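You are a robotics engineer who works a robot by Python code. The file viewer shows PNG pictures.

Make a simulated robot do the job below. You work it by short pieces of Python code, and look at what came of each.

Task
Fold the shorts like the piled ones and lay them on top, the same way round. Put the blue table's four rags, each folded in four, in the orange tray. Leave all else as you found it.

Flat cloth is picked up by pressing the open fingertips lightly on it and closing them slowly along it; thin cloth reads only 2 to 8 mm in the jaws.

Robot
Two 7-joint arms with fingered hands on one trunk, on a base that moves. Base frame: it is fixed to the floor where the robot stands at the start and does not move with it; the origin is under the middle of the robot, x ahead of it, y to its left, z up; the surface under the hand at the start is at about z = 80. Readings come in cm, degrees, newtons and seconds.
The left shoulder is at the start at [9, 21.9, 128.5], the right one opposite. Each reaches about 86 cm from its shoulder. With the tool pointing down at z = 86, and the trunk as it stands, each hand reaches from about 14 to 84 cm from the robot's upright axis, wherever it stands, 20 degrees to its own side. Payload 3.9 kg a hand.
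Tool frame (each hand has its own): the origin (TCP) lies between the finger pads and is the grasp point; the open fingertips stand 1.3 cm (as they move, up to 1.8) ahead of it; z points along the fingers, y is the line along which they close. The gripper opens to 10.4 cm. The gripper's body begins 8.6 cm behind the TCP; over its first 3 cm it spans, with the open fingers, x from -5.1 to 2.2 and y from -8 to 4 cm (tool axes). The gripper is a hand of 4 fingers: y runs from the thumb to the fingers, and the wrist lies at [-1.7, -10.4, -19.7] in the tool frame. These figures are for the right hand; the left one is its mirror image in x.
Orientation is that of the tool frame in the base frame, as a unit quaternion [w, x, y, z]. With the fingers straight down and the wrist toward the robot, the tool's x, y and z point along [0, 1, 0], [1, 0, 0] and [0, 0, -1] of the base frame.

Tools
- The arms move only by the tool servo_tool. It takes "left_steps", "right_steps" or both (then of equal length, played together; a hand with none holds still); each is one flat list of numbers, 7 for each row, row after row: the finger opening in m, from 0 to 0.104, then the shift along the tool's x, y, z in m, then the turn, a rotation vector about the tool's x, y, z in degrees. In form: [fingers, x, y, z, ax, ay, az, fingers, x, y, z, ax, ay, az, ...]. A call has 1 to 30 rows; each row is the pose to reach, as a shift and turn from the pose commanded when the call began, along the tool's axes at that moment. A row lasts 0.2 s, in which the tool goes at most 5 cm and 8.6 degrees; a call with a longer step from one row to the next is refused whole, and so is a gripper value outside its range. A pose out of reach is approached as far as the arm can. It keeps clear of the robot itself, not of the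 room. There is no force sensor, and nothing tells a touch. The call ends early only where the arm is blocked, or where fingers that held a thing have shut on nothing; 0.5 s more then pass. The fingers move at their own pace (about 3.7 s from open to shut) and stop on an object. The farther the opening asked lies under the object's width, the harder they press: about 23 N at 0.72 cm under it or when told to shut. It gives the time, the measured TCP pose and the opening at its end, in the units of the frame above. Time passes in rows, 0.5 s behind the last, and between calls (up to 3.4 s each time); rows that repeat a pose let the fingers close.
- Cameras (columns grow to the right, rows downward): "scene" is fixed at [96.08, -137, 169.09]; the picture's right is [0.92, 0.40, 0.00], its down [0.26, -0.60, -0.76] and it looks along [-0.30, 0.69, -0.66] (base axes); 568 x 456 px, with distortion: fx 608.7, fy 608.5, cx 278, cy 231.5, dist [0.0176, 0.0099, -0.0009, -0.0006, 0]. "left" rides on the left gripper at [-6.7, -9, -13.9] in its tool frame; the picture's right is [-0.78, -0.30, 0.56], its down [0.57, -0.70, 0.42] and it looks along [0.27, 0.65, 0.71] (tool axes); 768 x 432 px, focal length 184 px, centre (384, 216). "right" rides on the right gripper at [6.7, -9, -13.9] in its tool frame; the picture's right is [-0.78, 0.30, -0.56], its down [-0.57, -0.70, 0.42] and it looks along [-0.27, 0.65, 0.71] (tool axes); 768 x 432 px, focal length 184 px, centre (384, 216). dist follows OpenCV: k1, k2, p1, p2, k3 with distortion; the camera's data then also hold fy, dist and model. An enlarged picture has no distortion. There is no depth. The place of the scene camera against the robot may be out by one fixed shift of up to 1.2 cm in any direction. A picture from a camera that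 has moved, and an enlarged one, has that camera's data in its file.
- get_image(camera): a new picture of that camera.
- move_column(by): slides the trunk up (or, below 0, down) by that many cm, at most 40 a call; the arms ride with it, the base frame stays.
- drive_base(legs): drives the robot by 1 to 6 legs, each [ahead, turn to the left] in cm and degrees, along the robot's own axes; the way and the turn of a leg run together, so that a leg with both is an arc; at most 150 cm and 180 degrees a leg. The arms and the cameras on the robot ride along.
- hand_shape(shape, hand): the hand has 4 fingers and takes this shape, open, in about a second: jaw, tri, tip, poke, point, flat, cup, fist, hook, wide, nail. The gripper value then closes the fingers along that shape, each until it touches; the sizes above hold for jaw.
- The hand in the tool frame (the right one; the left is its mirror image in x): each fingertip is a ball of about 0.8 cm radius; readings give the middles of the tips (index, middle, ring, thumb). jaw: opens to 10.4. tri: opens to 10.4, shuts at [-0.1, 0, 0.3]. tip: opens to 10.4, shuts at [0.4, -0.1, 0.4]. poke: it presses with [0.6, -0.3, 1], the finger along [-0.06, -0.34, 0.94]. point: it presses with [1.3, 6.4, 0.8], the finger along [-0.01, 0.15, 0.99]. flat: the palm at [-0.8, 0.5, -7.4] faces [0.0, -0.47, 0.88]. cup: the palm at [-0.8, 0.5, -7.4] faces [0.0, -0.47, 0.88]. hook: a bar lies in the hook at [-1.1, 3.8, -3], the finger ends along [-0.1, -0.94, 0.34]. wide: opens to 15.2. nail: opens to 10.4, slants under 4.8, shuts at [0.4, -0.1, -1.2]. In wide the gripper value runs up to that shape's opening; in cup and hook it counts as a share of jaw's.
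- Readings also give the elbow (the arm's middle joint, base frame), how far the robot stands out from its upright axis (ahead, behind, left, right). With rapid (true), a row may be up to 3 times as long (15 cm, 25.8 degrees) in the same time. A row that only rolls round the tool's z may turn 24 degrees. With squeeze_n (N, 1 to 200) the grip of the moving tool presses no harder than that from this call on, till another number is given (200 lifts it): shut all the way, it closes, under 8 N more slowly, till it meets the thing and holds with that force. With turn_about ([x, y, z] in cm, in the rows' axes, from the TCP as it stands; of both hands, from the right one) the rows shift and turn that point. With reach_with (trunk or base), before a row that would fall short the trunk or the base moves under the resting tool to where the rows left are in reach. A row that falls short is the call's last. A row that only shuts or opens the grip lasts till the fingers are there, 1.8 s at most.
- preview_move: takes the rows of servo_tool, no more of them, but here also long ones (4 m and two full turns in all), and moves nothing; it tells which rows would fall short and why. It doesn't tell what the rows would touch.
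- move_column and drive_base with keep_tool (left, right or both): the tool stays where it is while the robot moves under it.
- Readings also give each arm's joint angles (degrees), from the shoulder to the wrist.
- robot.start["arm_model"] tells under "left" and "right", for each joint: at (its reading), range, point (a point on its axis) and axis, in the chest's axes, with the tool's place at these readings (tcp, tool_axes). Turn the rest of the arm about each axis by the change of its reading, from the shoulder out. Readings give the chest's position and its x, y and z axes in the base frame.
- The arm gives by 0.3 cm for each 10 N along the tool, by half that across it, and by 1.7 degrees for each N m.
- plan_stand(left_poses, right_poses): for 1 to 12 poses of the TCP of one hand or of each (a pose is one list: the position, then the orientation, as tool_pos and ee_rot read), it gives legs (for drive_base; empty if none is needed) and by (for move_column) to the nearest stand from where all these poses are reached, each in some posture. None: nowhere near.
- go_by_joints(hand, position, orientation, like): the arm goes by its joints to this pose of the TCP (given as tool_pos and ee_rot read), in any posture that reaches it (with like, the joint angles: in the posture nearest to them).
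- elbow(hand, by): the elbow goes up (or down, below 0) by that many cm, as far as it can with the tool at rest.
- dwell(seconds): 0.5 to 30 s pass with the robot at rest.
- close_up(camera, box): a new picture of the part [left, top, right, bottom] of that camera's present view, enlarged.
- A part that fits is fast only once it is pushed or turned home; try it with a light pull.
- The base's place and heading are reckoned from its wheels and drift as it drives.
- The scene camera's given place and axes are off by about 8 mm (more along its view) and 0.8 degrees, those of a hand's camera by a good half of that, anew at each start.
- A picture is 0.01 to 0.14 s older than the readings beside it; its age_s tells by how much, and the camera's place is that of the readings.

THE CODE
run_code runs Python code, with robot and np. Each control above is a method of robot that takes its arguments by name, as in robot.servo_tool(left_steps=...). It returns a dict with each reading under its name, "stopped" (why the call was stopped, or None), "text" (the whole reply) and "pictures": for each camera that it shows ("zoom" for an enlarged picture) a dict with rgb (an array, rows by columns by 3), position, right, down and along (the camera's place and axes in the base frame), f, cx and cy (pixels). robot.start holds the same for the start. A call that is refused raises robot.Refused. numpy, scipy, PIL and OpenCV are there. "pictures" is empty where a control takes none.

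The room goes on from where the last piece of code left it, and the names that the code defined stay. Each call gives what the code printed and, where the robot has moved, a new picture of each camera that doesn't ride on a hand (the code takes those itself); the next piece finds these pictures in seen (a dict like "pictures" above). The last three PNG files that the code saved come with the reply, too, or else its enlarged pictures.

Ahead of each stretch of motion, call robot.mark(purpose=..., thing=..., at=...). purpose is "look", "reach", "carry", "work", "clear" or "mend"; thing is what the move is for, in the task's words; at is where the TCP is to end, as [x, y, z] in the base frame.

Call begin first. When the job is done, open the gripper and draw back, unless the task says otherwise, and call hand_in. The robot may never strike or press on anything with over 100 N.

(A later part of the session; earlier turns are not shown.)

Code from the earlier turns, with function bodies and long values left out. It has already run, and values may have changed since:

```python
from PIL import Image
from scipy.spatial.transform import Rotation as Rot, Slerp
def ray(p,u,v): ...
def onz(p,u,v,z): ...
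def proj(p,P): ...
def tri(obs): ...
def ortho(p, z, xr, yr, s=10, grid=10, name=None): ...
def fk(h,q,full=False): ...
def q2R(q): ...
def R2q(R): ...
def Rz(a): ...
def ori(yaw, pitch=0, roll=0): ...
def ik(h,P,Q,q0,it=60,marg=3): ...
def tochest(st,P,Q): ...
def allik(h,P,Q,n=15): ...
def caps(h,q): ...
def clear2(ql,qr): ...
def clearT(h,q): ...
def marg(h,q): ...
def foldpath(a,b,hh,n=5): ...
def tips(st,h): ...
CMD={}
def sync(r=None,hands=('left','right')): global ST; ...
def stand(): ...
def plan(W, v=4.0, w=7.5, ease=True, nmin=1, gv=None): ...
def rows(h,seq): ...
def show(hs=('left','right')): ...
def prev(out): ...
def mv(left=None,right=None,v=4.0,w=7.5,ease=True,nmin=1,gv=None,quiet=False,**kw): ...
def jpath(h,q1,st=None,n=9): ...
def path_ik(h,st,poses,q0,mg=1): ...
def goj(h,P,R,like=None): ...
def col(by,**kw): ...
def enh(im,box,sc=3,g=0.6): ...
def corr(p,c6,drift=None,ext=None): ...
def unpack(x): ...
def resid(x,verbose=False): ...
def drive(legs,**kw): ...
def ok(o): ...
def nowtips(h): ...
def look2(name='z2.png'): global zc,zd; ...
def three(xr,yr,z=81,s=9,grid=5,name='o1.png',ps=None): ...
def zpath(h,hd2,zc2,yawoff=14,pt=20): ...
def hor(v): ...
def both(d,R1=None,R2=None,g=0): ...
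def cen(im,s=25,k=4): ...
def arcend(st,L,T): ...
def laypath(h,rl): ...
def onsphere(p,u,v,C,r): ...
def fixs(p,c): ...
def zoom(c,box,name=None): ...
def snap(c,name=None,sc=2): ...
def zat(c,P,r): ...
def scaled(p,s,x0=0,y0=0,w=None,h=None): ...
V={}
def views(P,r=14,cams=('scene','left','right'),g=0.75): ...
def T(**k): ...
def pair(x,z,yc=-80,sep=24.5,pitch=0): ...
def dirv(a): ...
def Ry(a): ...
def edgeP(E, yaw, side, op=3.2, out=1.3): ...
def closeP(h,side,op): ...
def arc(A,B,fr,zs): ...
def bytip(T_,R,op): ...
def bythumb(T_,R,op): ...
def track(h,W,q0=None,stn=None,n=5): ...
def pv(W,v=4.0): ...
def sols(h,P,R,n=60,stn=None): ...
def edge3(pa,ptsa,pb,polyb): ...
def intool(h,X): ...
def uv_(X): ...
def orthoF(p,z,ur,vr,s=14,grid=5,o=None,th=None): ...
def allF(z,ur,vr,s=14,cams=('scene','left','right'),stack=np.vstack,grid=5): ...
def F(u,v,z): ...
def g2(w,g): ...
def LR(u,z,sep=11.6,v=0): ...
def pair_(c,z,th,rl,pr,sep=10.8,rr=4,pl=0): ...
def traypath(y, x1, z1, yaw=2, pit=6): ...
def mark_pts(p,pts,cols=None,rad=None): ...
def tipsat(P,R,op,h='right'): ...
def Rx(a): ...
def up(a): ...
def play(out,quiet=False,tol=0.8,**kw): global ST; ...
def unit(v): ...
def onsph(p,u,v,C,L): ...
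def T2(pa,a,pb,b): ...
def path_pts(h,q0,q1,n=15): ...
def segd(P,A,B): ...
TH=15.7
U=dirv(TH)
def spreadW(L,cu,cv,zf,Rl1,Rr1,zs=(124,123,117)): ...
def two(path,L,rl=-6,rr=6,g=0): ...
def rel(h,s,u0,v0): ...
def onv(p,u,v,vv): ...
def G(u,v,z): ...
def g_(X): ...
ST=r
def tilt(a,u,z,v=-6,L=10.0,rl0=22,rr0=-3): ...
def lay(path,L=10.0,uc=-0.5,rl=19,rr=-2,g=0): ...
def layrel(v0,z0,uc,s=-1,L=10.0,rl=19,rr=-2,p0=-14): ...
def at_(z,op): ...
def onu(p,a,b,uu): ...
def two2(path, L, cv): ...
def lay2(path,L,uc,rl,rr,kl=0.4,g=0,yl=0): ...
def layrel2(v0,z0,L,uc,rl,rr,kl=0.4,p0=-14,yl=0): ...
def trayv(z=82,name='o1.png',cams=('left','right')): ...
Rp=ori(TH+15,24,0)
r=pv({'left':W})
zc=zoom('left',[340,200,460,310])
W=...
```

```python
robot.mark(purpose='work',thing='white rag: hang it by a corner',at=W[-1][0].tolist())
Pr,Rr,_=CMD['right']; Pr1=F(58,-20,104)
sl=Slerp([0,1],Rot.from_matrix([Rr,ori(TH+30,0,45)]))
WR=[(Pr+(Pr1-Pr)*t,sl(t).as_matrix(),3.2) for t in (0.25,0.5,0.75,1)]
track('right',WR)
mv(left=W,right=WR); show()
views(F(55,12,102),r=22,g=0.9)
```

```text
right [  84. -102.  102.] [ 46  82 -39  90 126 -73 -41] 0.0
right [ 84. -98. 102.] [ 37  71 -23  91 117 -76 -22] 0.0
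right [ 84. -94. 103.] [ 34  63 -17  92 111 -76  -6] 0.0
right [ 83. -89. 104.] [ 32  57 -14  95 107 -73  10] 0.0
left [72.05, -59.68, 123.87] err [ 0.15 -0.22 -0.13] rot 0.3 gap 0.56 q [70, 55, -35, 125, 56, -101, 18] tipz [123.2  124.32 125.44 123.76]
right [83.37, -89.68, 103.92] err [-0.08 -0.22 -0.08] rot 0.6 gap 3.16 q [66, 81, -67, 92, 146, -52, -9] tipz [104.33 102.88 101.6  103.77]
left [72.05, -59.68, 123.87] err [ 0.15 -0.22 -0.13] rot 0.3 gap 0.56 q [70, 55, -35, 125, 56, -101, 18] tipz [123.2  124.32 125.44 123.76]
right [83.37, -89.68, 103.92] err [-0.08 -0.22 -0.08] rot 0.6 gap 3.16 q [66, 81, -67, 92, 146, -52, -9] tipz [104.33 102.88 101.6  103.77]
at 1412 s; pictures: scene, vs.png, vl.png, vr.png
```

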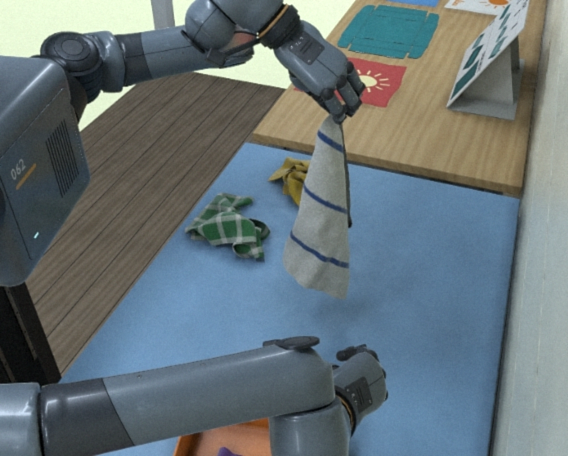

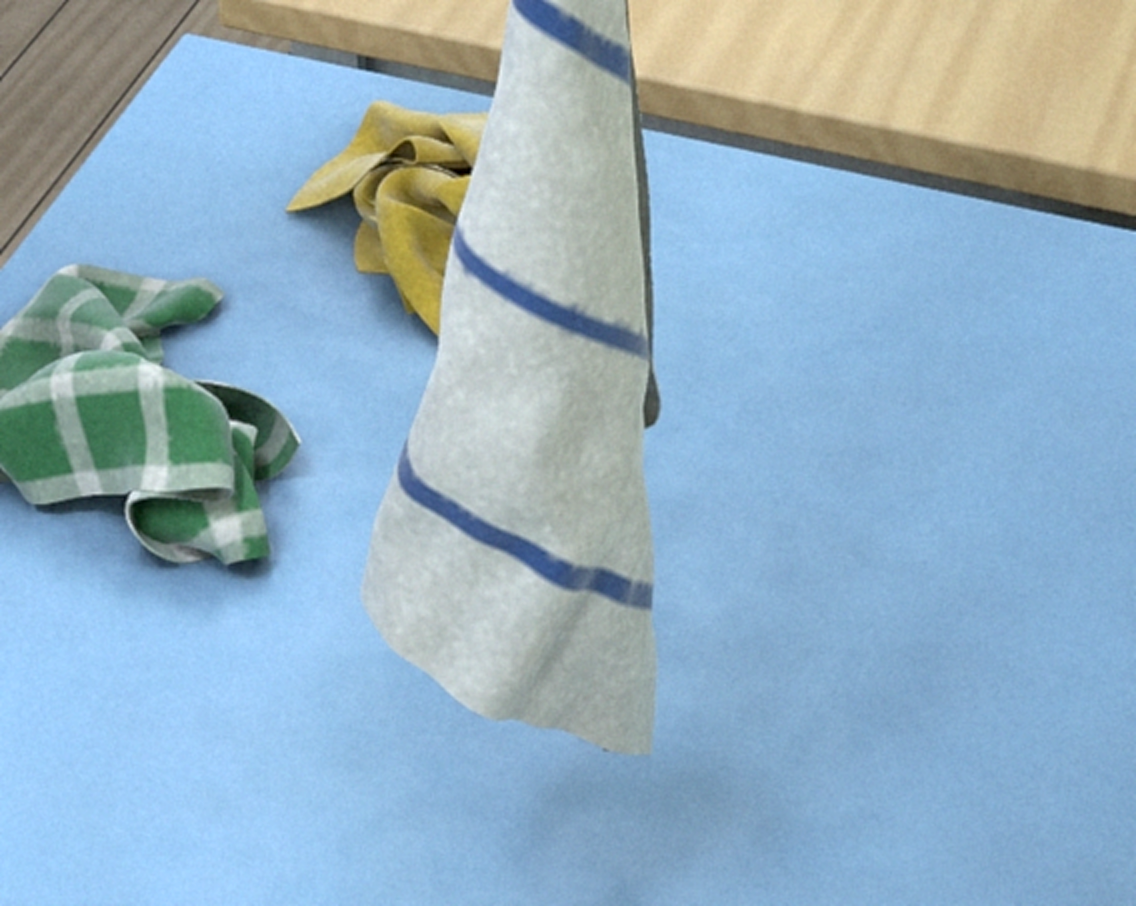

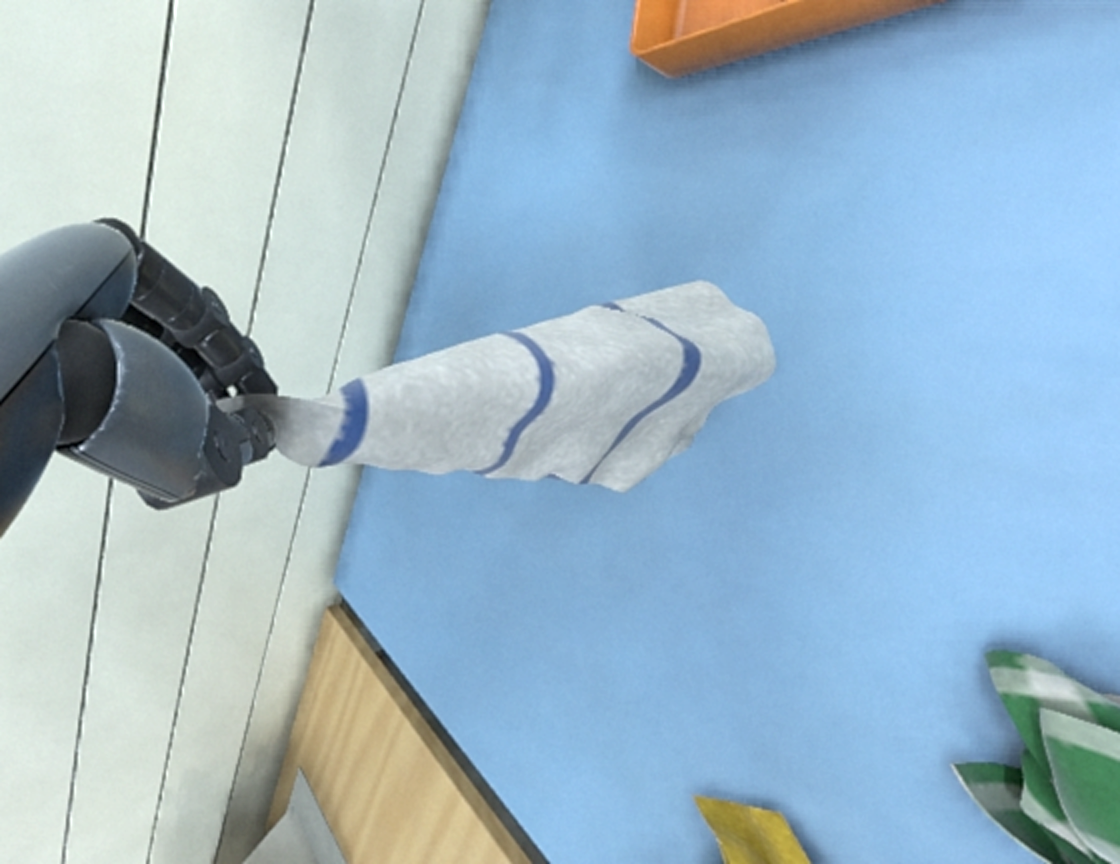

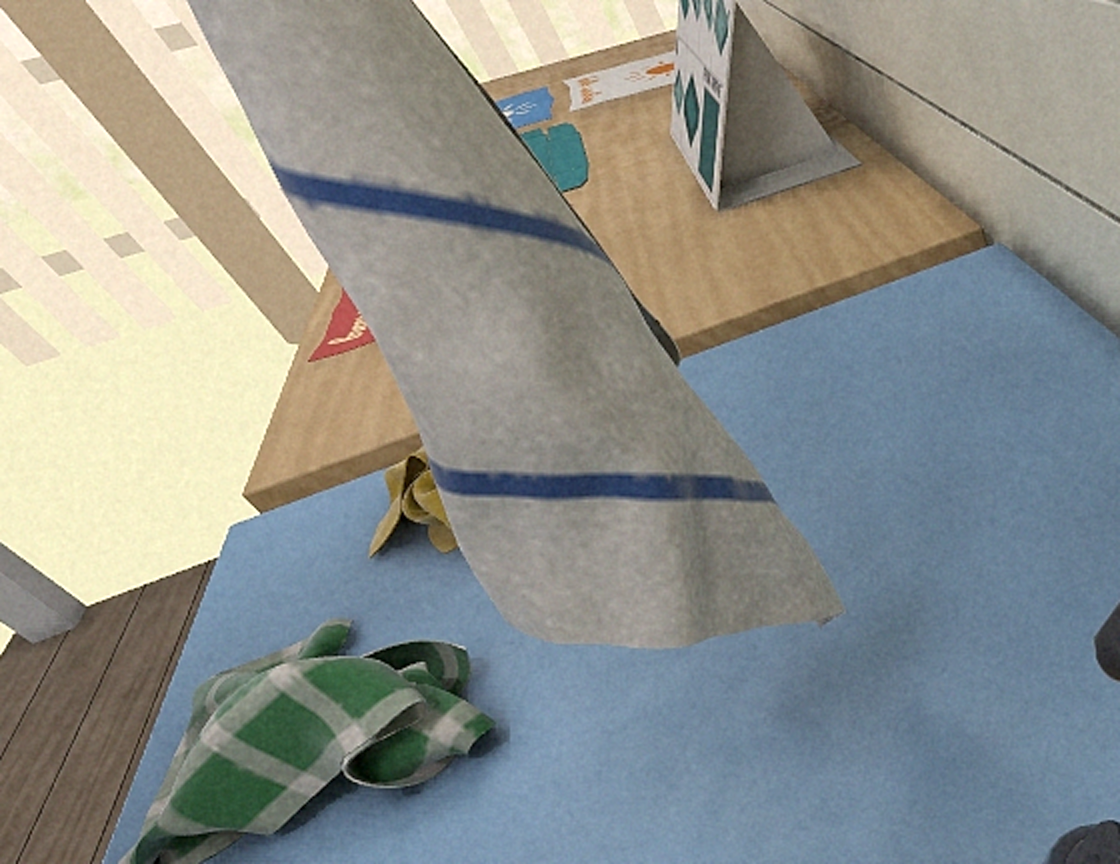

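```python
print(uv_(T(s=(652,425),r=(680,362))), uv_(T(s=(650,753),r=(843,612))))
W=[(F(54,11,124),ori(TH-70,0,25),0),(F(53,10,124),ori(TH-100,0,18),0)]
track('left',W)
robot.mark(purpose='work',thing='white rag: turn its free corner toward the right hand',at=W[-1][0].tolist())
mv(left=W); 
views(F(55,9,100),r=17,g=0.9)
```

```text
[ 75.8 -58.1 100.9] [0.44 0.44]
[ 77.7 -62.3  88. ] [0. 0.]
[ 59.1  12.3 100.9] [59.8  7.7 88. ]
left [ 71. -61. 124.] [ 75  74 -38 123  92 -73  -8] 0.0
left [ 71. -62. 124.] [ 75  67 -34 108 116 -81 -42] 0.0
left [70.74, -62.01, 123.86] err [ 0.22 -0.08 -0.14] rot 0.1 gap 0.56 q [64, 49, -15, 108, 101, -97, -37] tipz [123.31 124.   124.76 123.87]
at 1416 s; pictures: scene, vs.png, vl.png, vr.png
```

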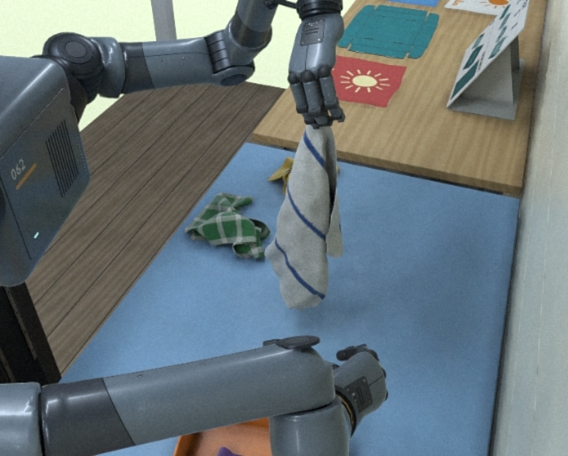

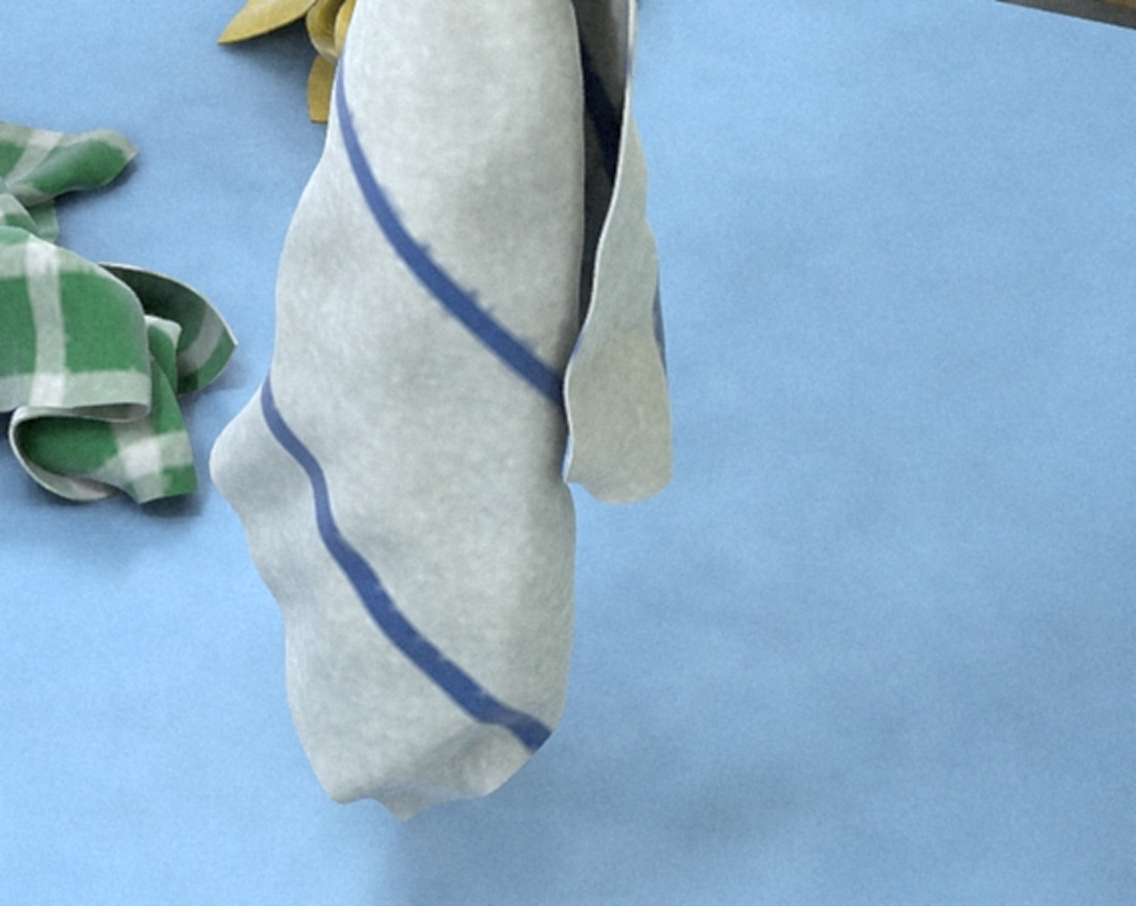

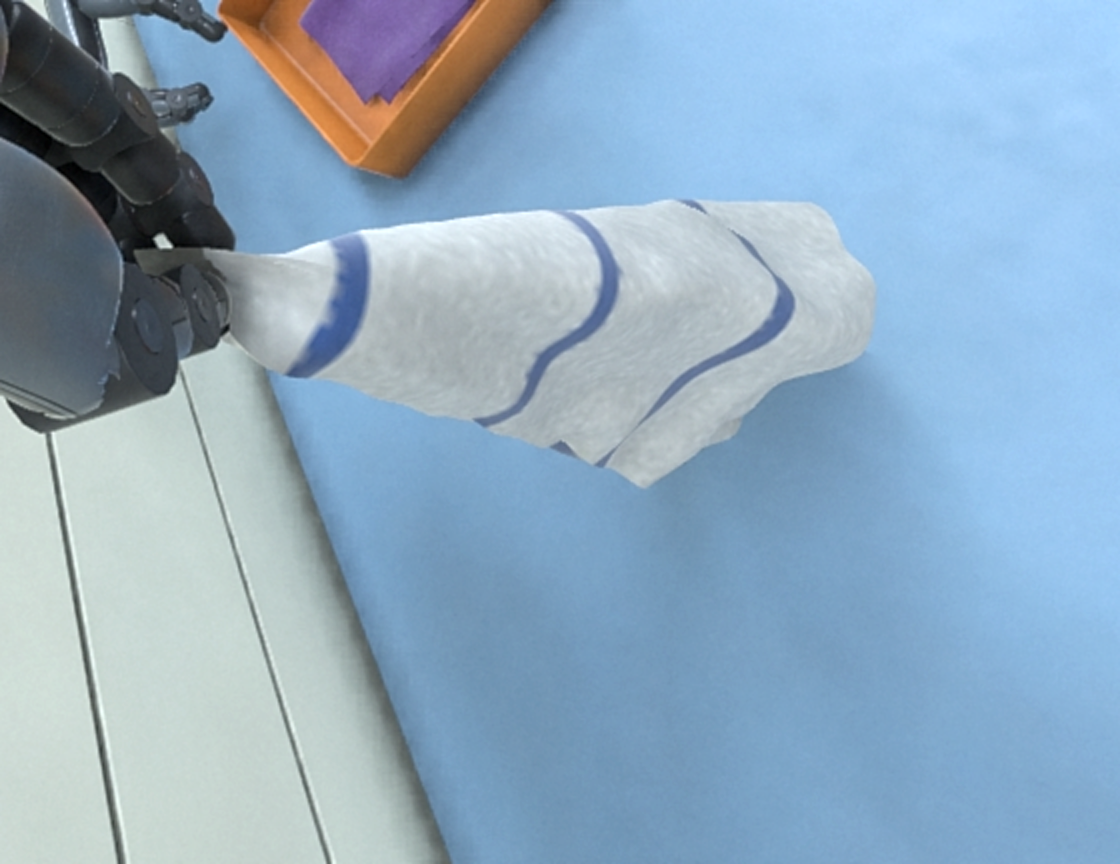

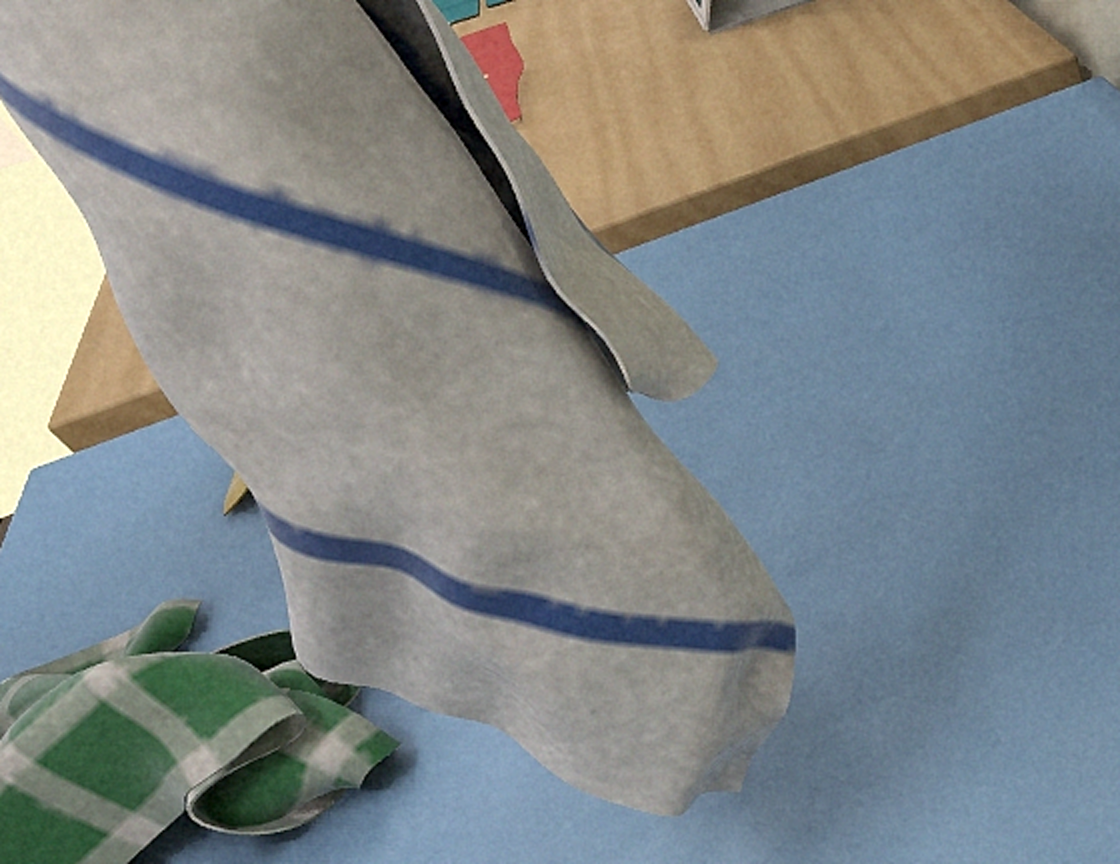

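```python
X=T(s=(567,483),r=(629,391)); print(uv_(X))
views(X+up(2)+U*1,r=7,g=0.9,cams=('scene','right'))
print(uv_(V['r']['position']))
```

```text
[ 74.3 -65.4 100.2] [0.23 0.23]
[ 55.7   5.7 100.2]
[ 52.8 -28.8 117.7]
at 1416 s; pictures: vs.png, vr.png
```

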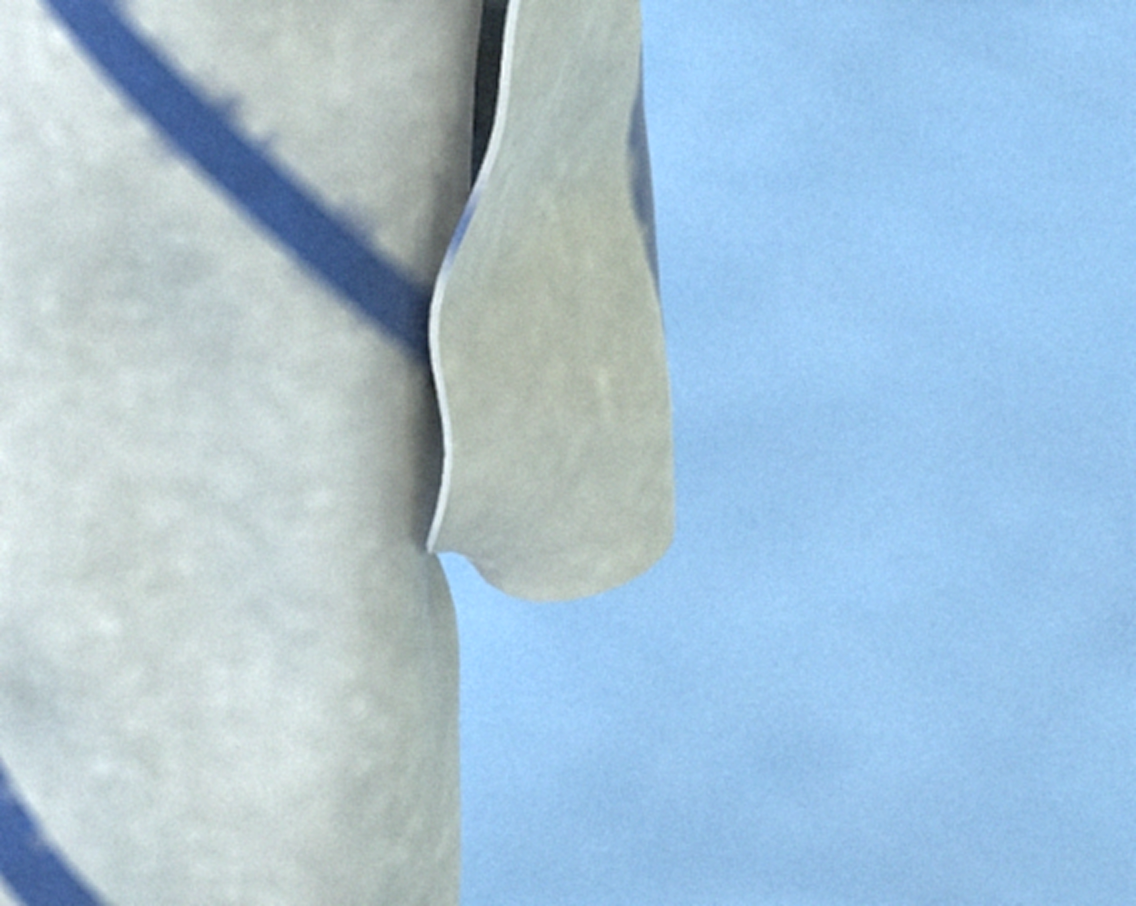

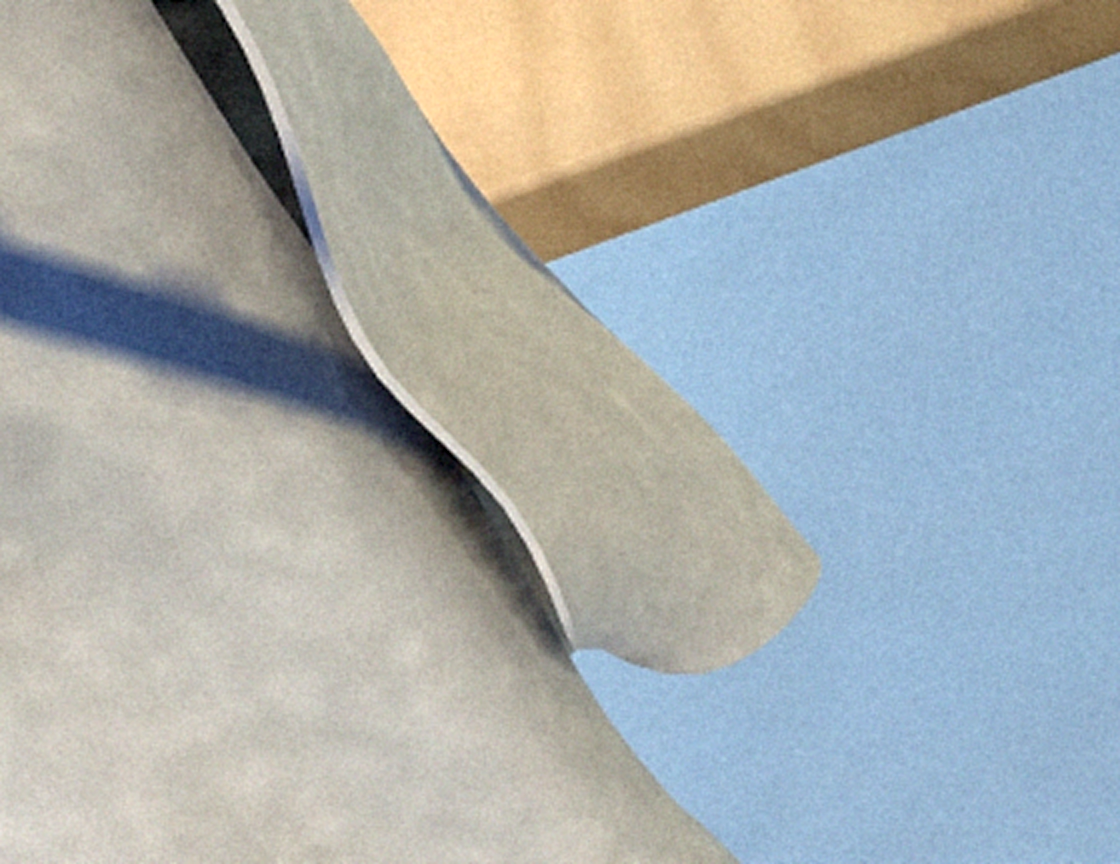

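```python
views(F(56,7,107),r=9,g=0.9,cams=('scene','right'))
```

```text
at 1416 s; pictures: vs.png, vr.png
```

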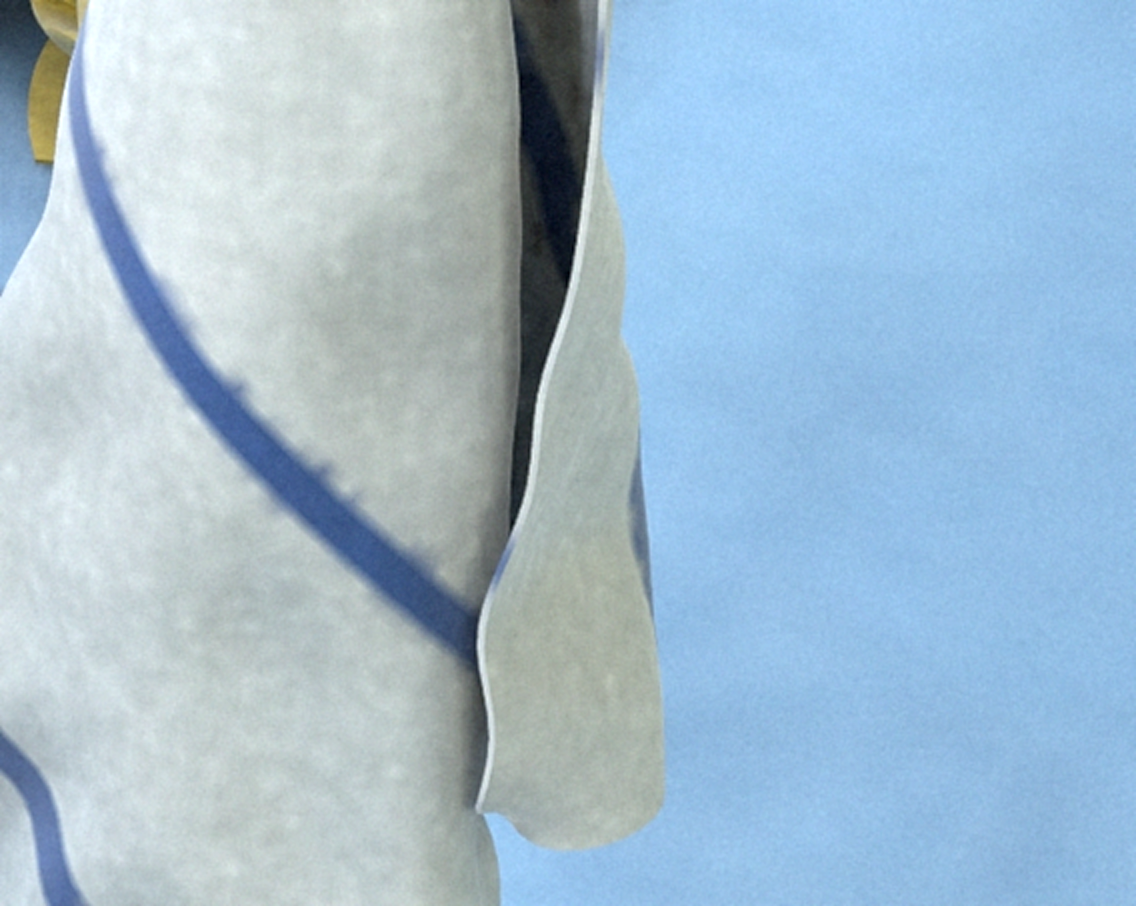

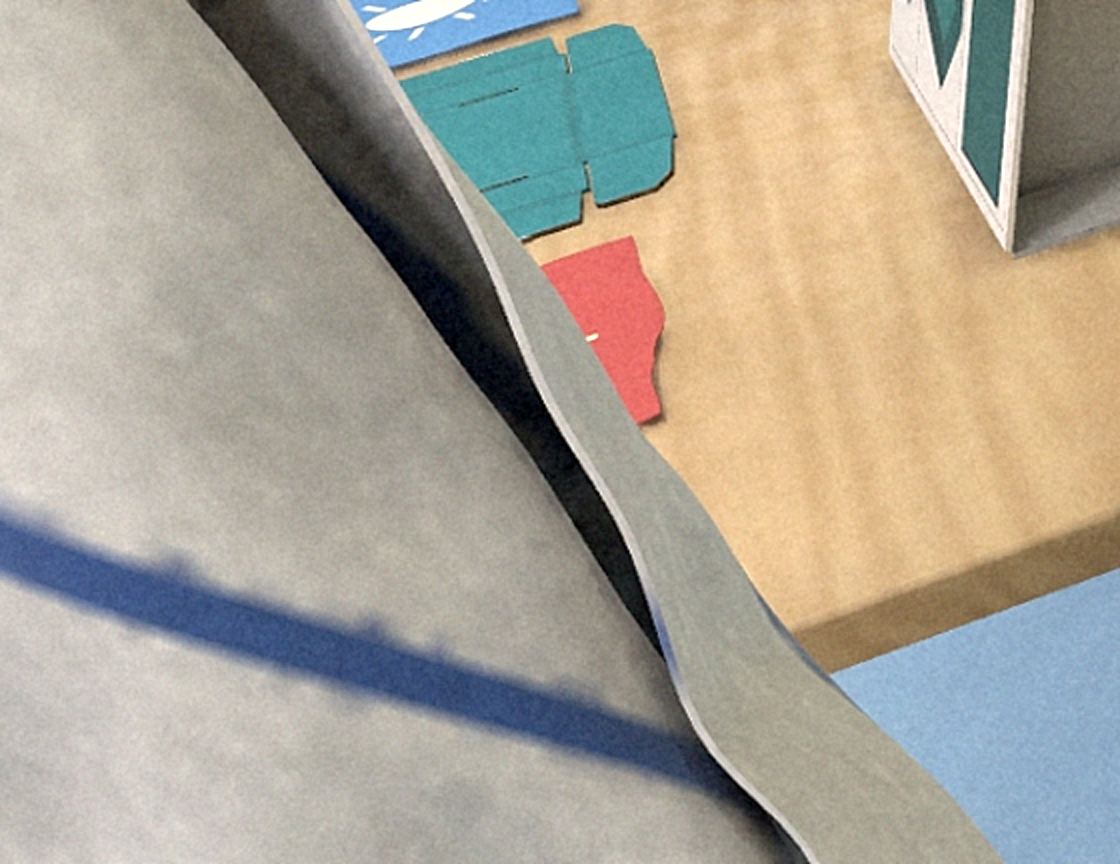

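```python
for k in [dict(s=(503,565),r=(660,632)),dict(s=(481,640),r=(702,742)),dict(s=(540,392),r=(552,410)),dict(s=(598,65),r=(405,100))]:
    print(uv_(T(**k)))
for px in [(519,100),(521,250),(517,400),(510,530)]: print('lobe',[onv(V['s'],*px,vv) for vv in (6,8)])
for px in [(590,150),(570,290),(540,392)]: print('edge',[onv(V['s'],*px,vv) for vv in (7,8.5)])
```

```text
[ 74.  -65.  104.9] [0.23 0.23]
[ 55.6   6.1 104.9]
[ 73.8 -65.1 103.4] [0.21 0.21]
[ 55.3   6.1 103.4]
[ 74.1 -63.9 107.6] [0.26 0.26]
[ 55.9   7.1 107.6]
[ 73.6 -59.5 110.4] [0.51 0.51]
[ 56.6  11.5 110.4]
lobe [array([ 55.1,   6. , 113.8]), array([ 55.1,   8. , 112.4])]
lobe [array([ 55.3,   6. , 111.1]), array([ 55.2,   8. , 109.6])]
lobe [array([ 55.4,   6. , 108.3]), array([ 55.3,   8. , 106.7])]
lobe [array([ 55.4,   6. , 105.8]), array([ 55.4,   8. , 104.2])]
edge [array([ 56.2,   7. , 112.3]), array([ 56.2,   8.5, 111.2])]
edge [array([ 56. ,   7. , 109.7]), array([ 56. ,   8.5, 108.5])]
edge [array([ 55.7,   7. , 107.7]), array([ 55.7,   8.5, 106.5])]
at 1416 s; pictures: none, as the robot has not moved
```

```python
Rq=ori(TH+32,0,70)
W=[bythumb(F(57,-8,110),ori(TH+31,0,60),3.8),bythumb(F(56.4,3.0,113.3),Rq,3.8)]
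track('right',W+[bythumb(F(55.6,10,110.5),Rq,3.8),bythumb(F(55.5,8.6,101.8),Rq,3.8)])
robot.mark(purpose='reach',thing='white rag: second corner',at=bythumb(F(55.5,8.6,101.8),Rq,3.8)[0].tolist())
mv(right=W)
views(F(56,8,111),r=7,g=0.9,cams=('scene','right'))
```

```text
right [ 81. -76. 110.] [ 47  53 -29  94 117 -61  22] 0.0
right [ 78. -66. 113.] [ 47  34 -23  94 102 -61  35] 0.0
right [ 75. -59. 111.] [ 47  24 -27  92  92 -57  38] 0.0
right [ 75. -61. 102.] [ 39  21 -27  88  93 -57  26] 0.0
right [77.5, -66.13, 113.33] err [-0.21 -0.19 -0.07] rot 0.5 gap 3.8 q [68, 55, -56, 91, 141, -42, 18] tipz [114.09 112.17 110.32 113.25]
at 1419 s; pictures: scene, vs.png, vr.png
```

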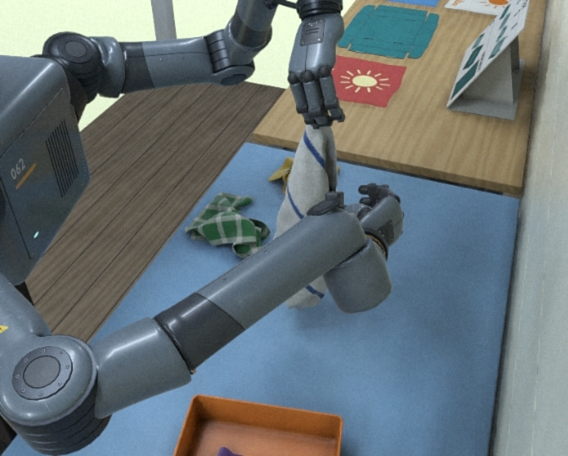

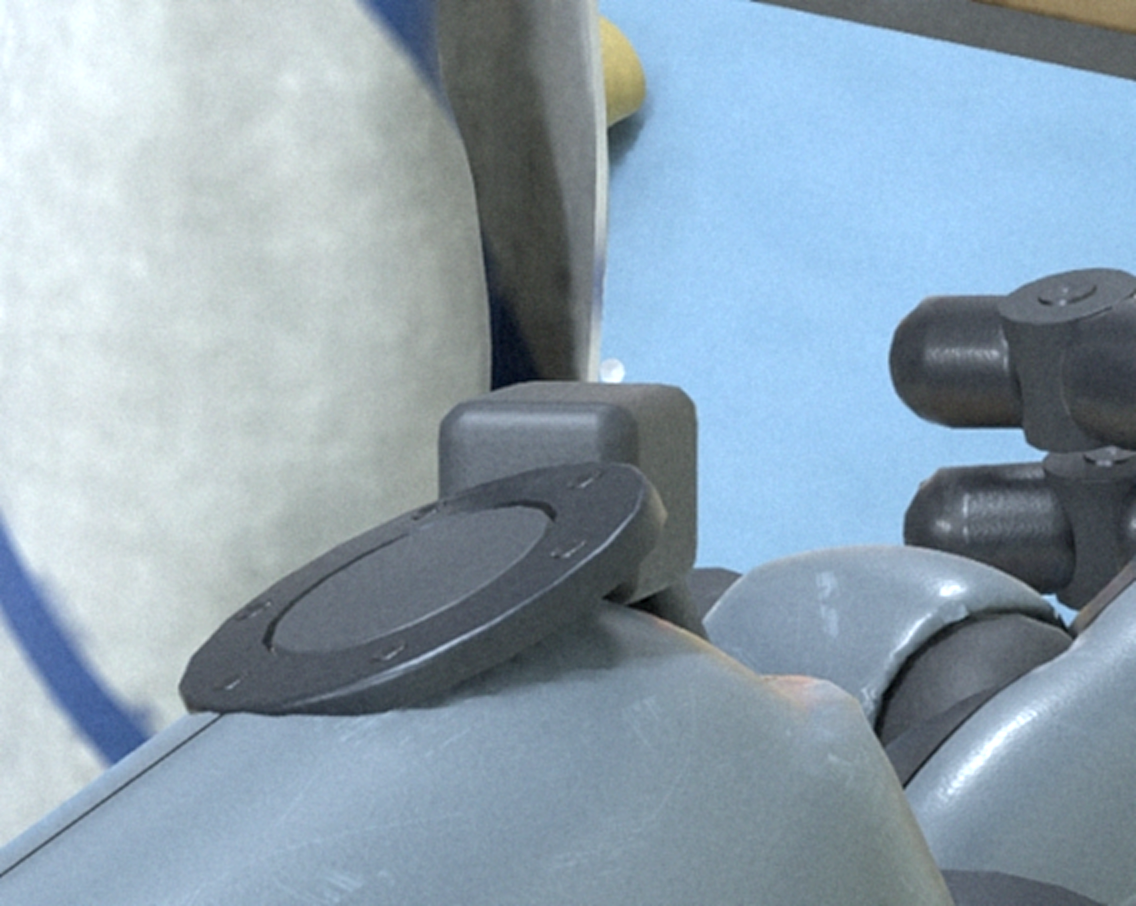

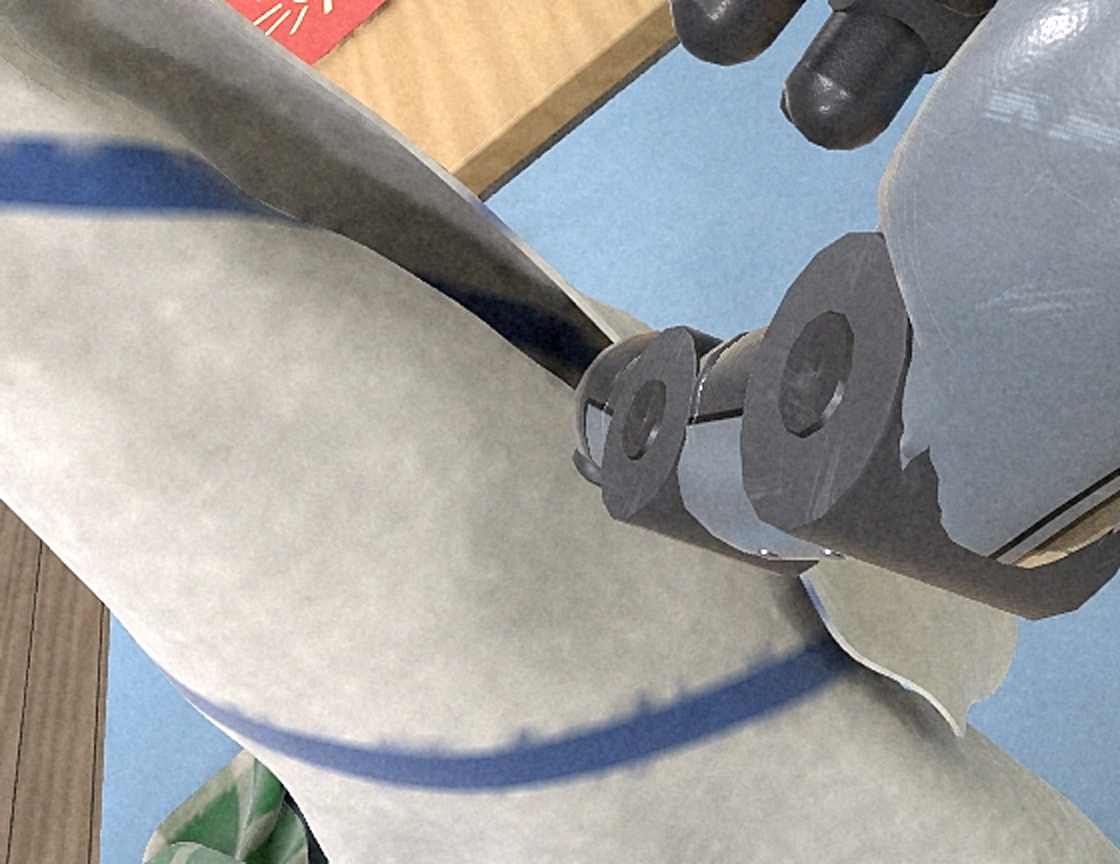

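```python
print(uv_(T(s=(598,272),r=(487,211))))
for px in [(440,40),(445,110),(470,170),(484,250),(490,360)]: print('lobe',[onv(V['s'],*px,vv) for vv in (7,9,11)])
for px in [(590,40),(596,110),(598,200),(594,300)]: print('edge',[onv(V['s'],*px,vv) for vv in (9,11)])
print('stripe at silhouette',uv_(T(s=(445,105),r=(305,222))))
```

```text
[ 74.5 -63.3 113.8] [0.17 0.17]
[ 56.5   7.6 113.8]
lobe [array([ 54.4,   7. , 117.2]), array([ 54.3,   9. , 115.8]), array([ 54.2,  11. , 114.5])]
lobe [array([ 54.5,   7. , 116.3]), array([ 54.4,   9. , 114.9]), array([ 54.3,  11. , 113.5])]
lobe [array([ 54.8,   7. , 115.5]), array([ 54.7,   9. , 114.1]), array([ 54.7,  11. , 112.7])]
lobe [array([ 55. ,   7. , 114.4]), array([ 55.,   9., 113.]), array([ 54.9,  11. , 111.6])]
lobe [array([ 55.2,   7. , 112.9]), array([ 55.1,   9. , 111.4]), array([ 55.,  11., 110.])]
edge [array([ 56.,   9., 116.]), array([ 55.9,  11. , 114.6])]
edge [array([ 56.1,   9. , 115. ]), array([ 56.1,  11. , 113.7])]
edge [array([ 56.2,   9. , 113.8]), array([ 56.2,  11. , 112.4])]
edge [array([ 56.3,   9. , 112.4]), array([ 56.2,  11. , 111. ])]
[ 71.9 -61.3 114.2] [0.19 0.19]
stripe at silhouette [ 54.5  10.2 114.2]
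at 1419 s; pictures: none, as the robot has not moved
```

```python
W=[bythumb(F(56.0,5.5,115.8),Rq,3.8),bythumb(F(55.7,8.0,115.7),Rq,3.8),bythumb(F(55.6,10.3,115.2),Rq,3.8)]
mv(right=W,v=1.5)
views(F(56,9,113),r=7,g=0.9,cams=('scene','right'))
```

```text
right [74.65, -59.36, 115.23] err [-0.31 -0.23 -0.07] rot 0.5 gap 3.8 q [76, 49, -62, 92, 137, -34, 26] tipz [115.99 114.07 112.22 115.16]
at 1422 s; pictures: scene, vs.png, vr.png
```

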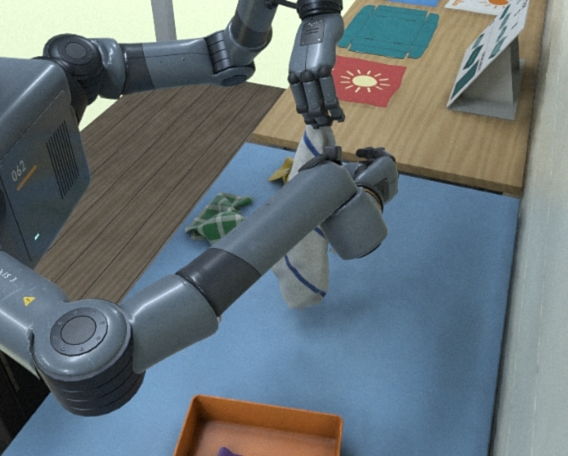

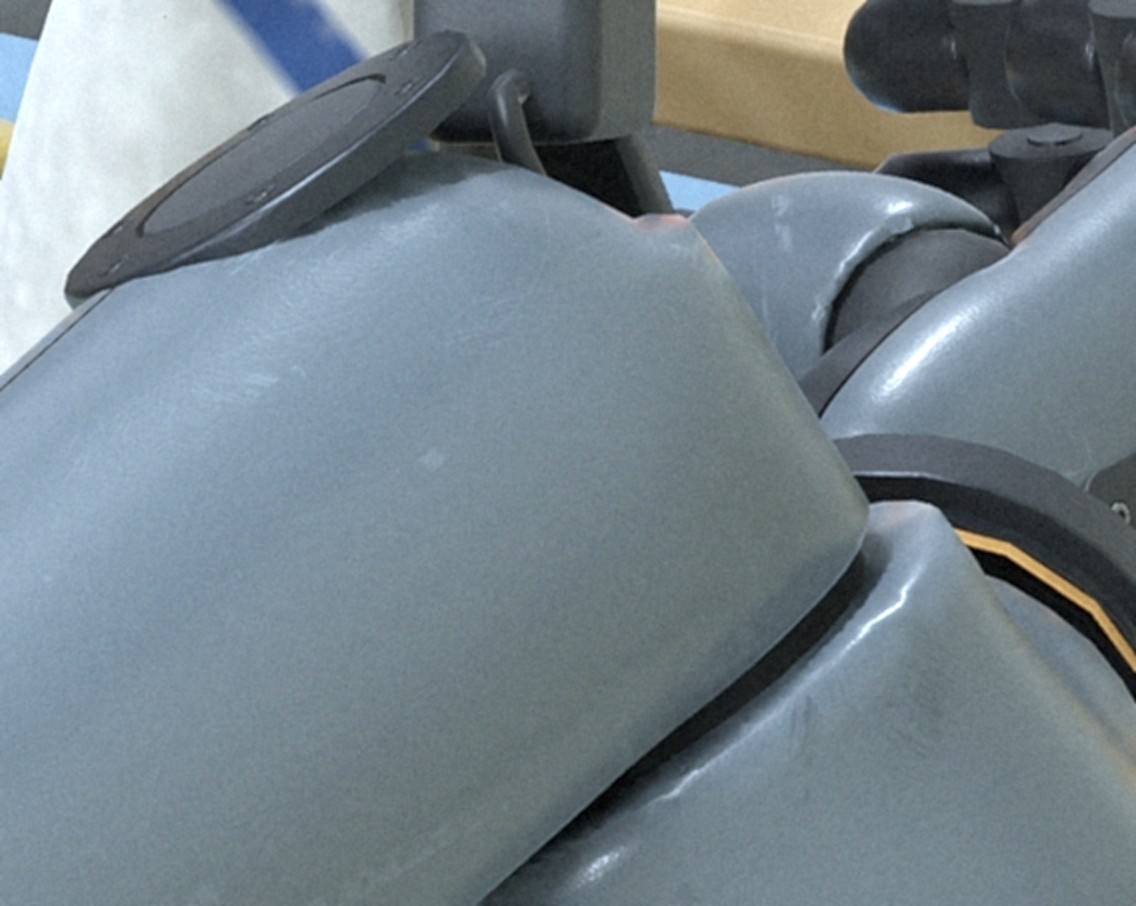

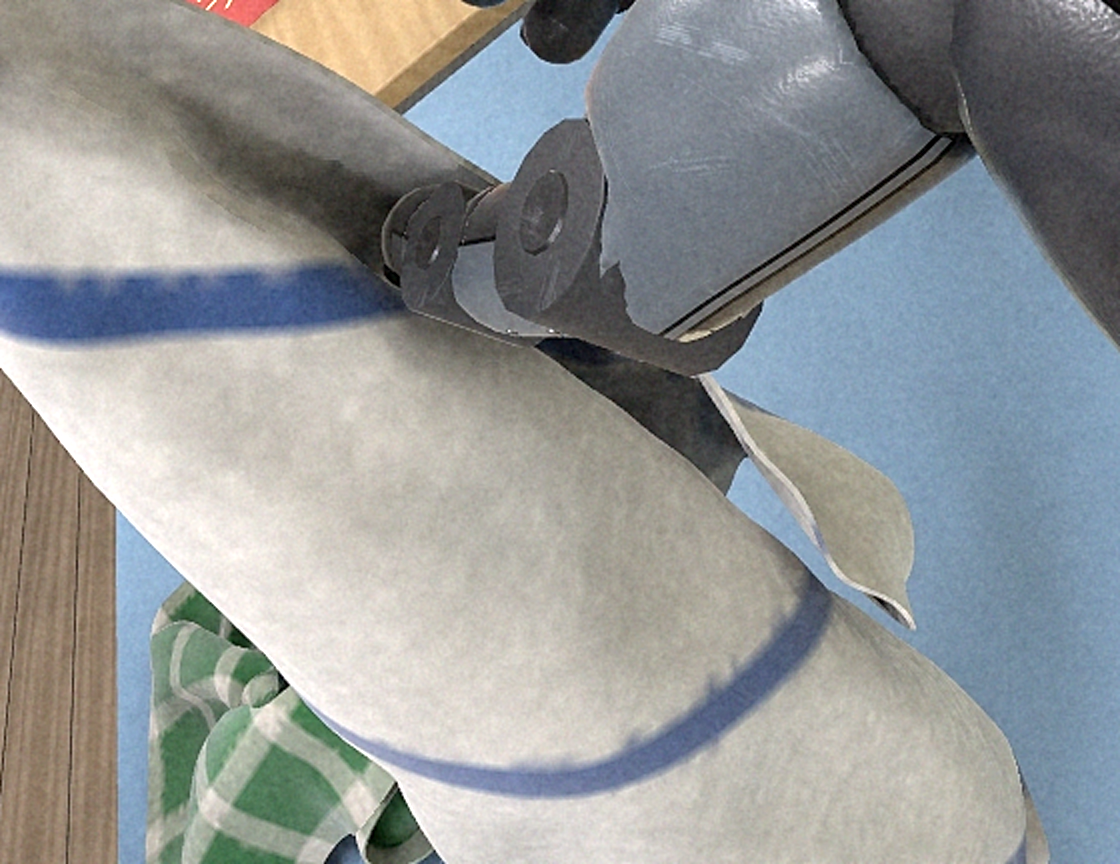

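```python
W=[bythumb(F(55.9,10.1,111),Rq,3.8),bythumb(F(56.1,9.4,106.5),Rq,3.8),bythumb(F(56.2,8.9,103.2),Rq,3.8)]
mv(right=W,v=1.5)
views(F(56.5,8,102),r=7,g=0.9)
```

```text
right [75.66, -60.52, 103.24] err [-0.26 -0.2  -0.06] rot 0.4 gap 3.8 q [63, 42, -61, 84, 137, -36, 11] tipz [103.99 102.08 100.23 103.17]
at 1426 s; pictures: scene, vs.png, vl.png, vr.png
```

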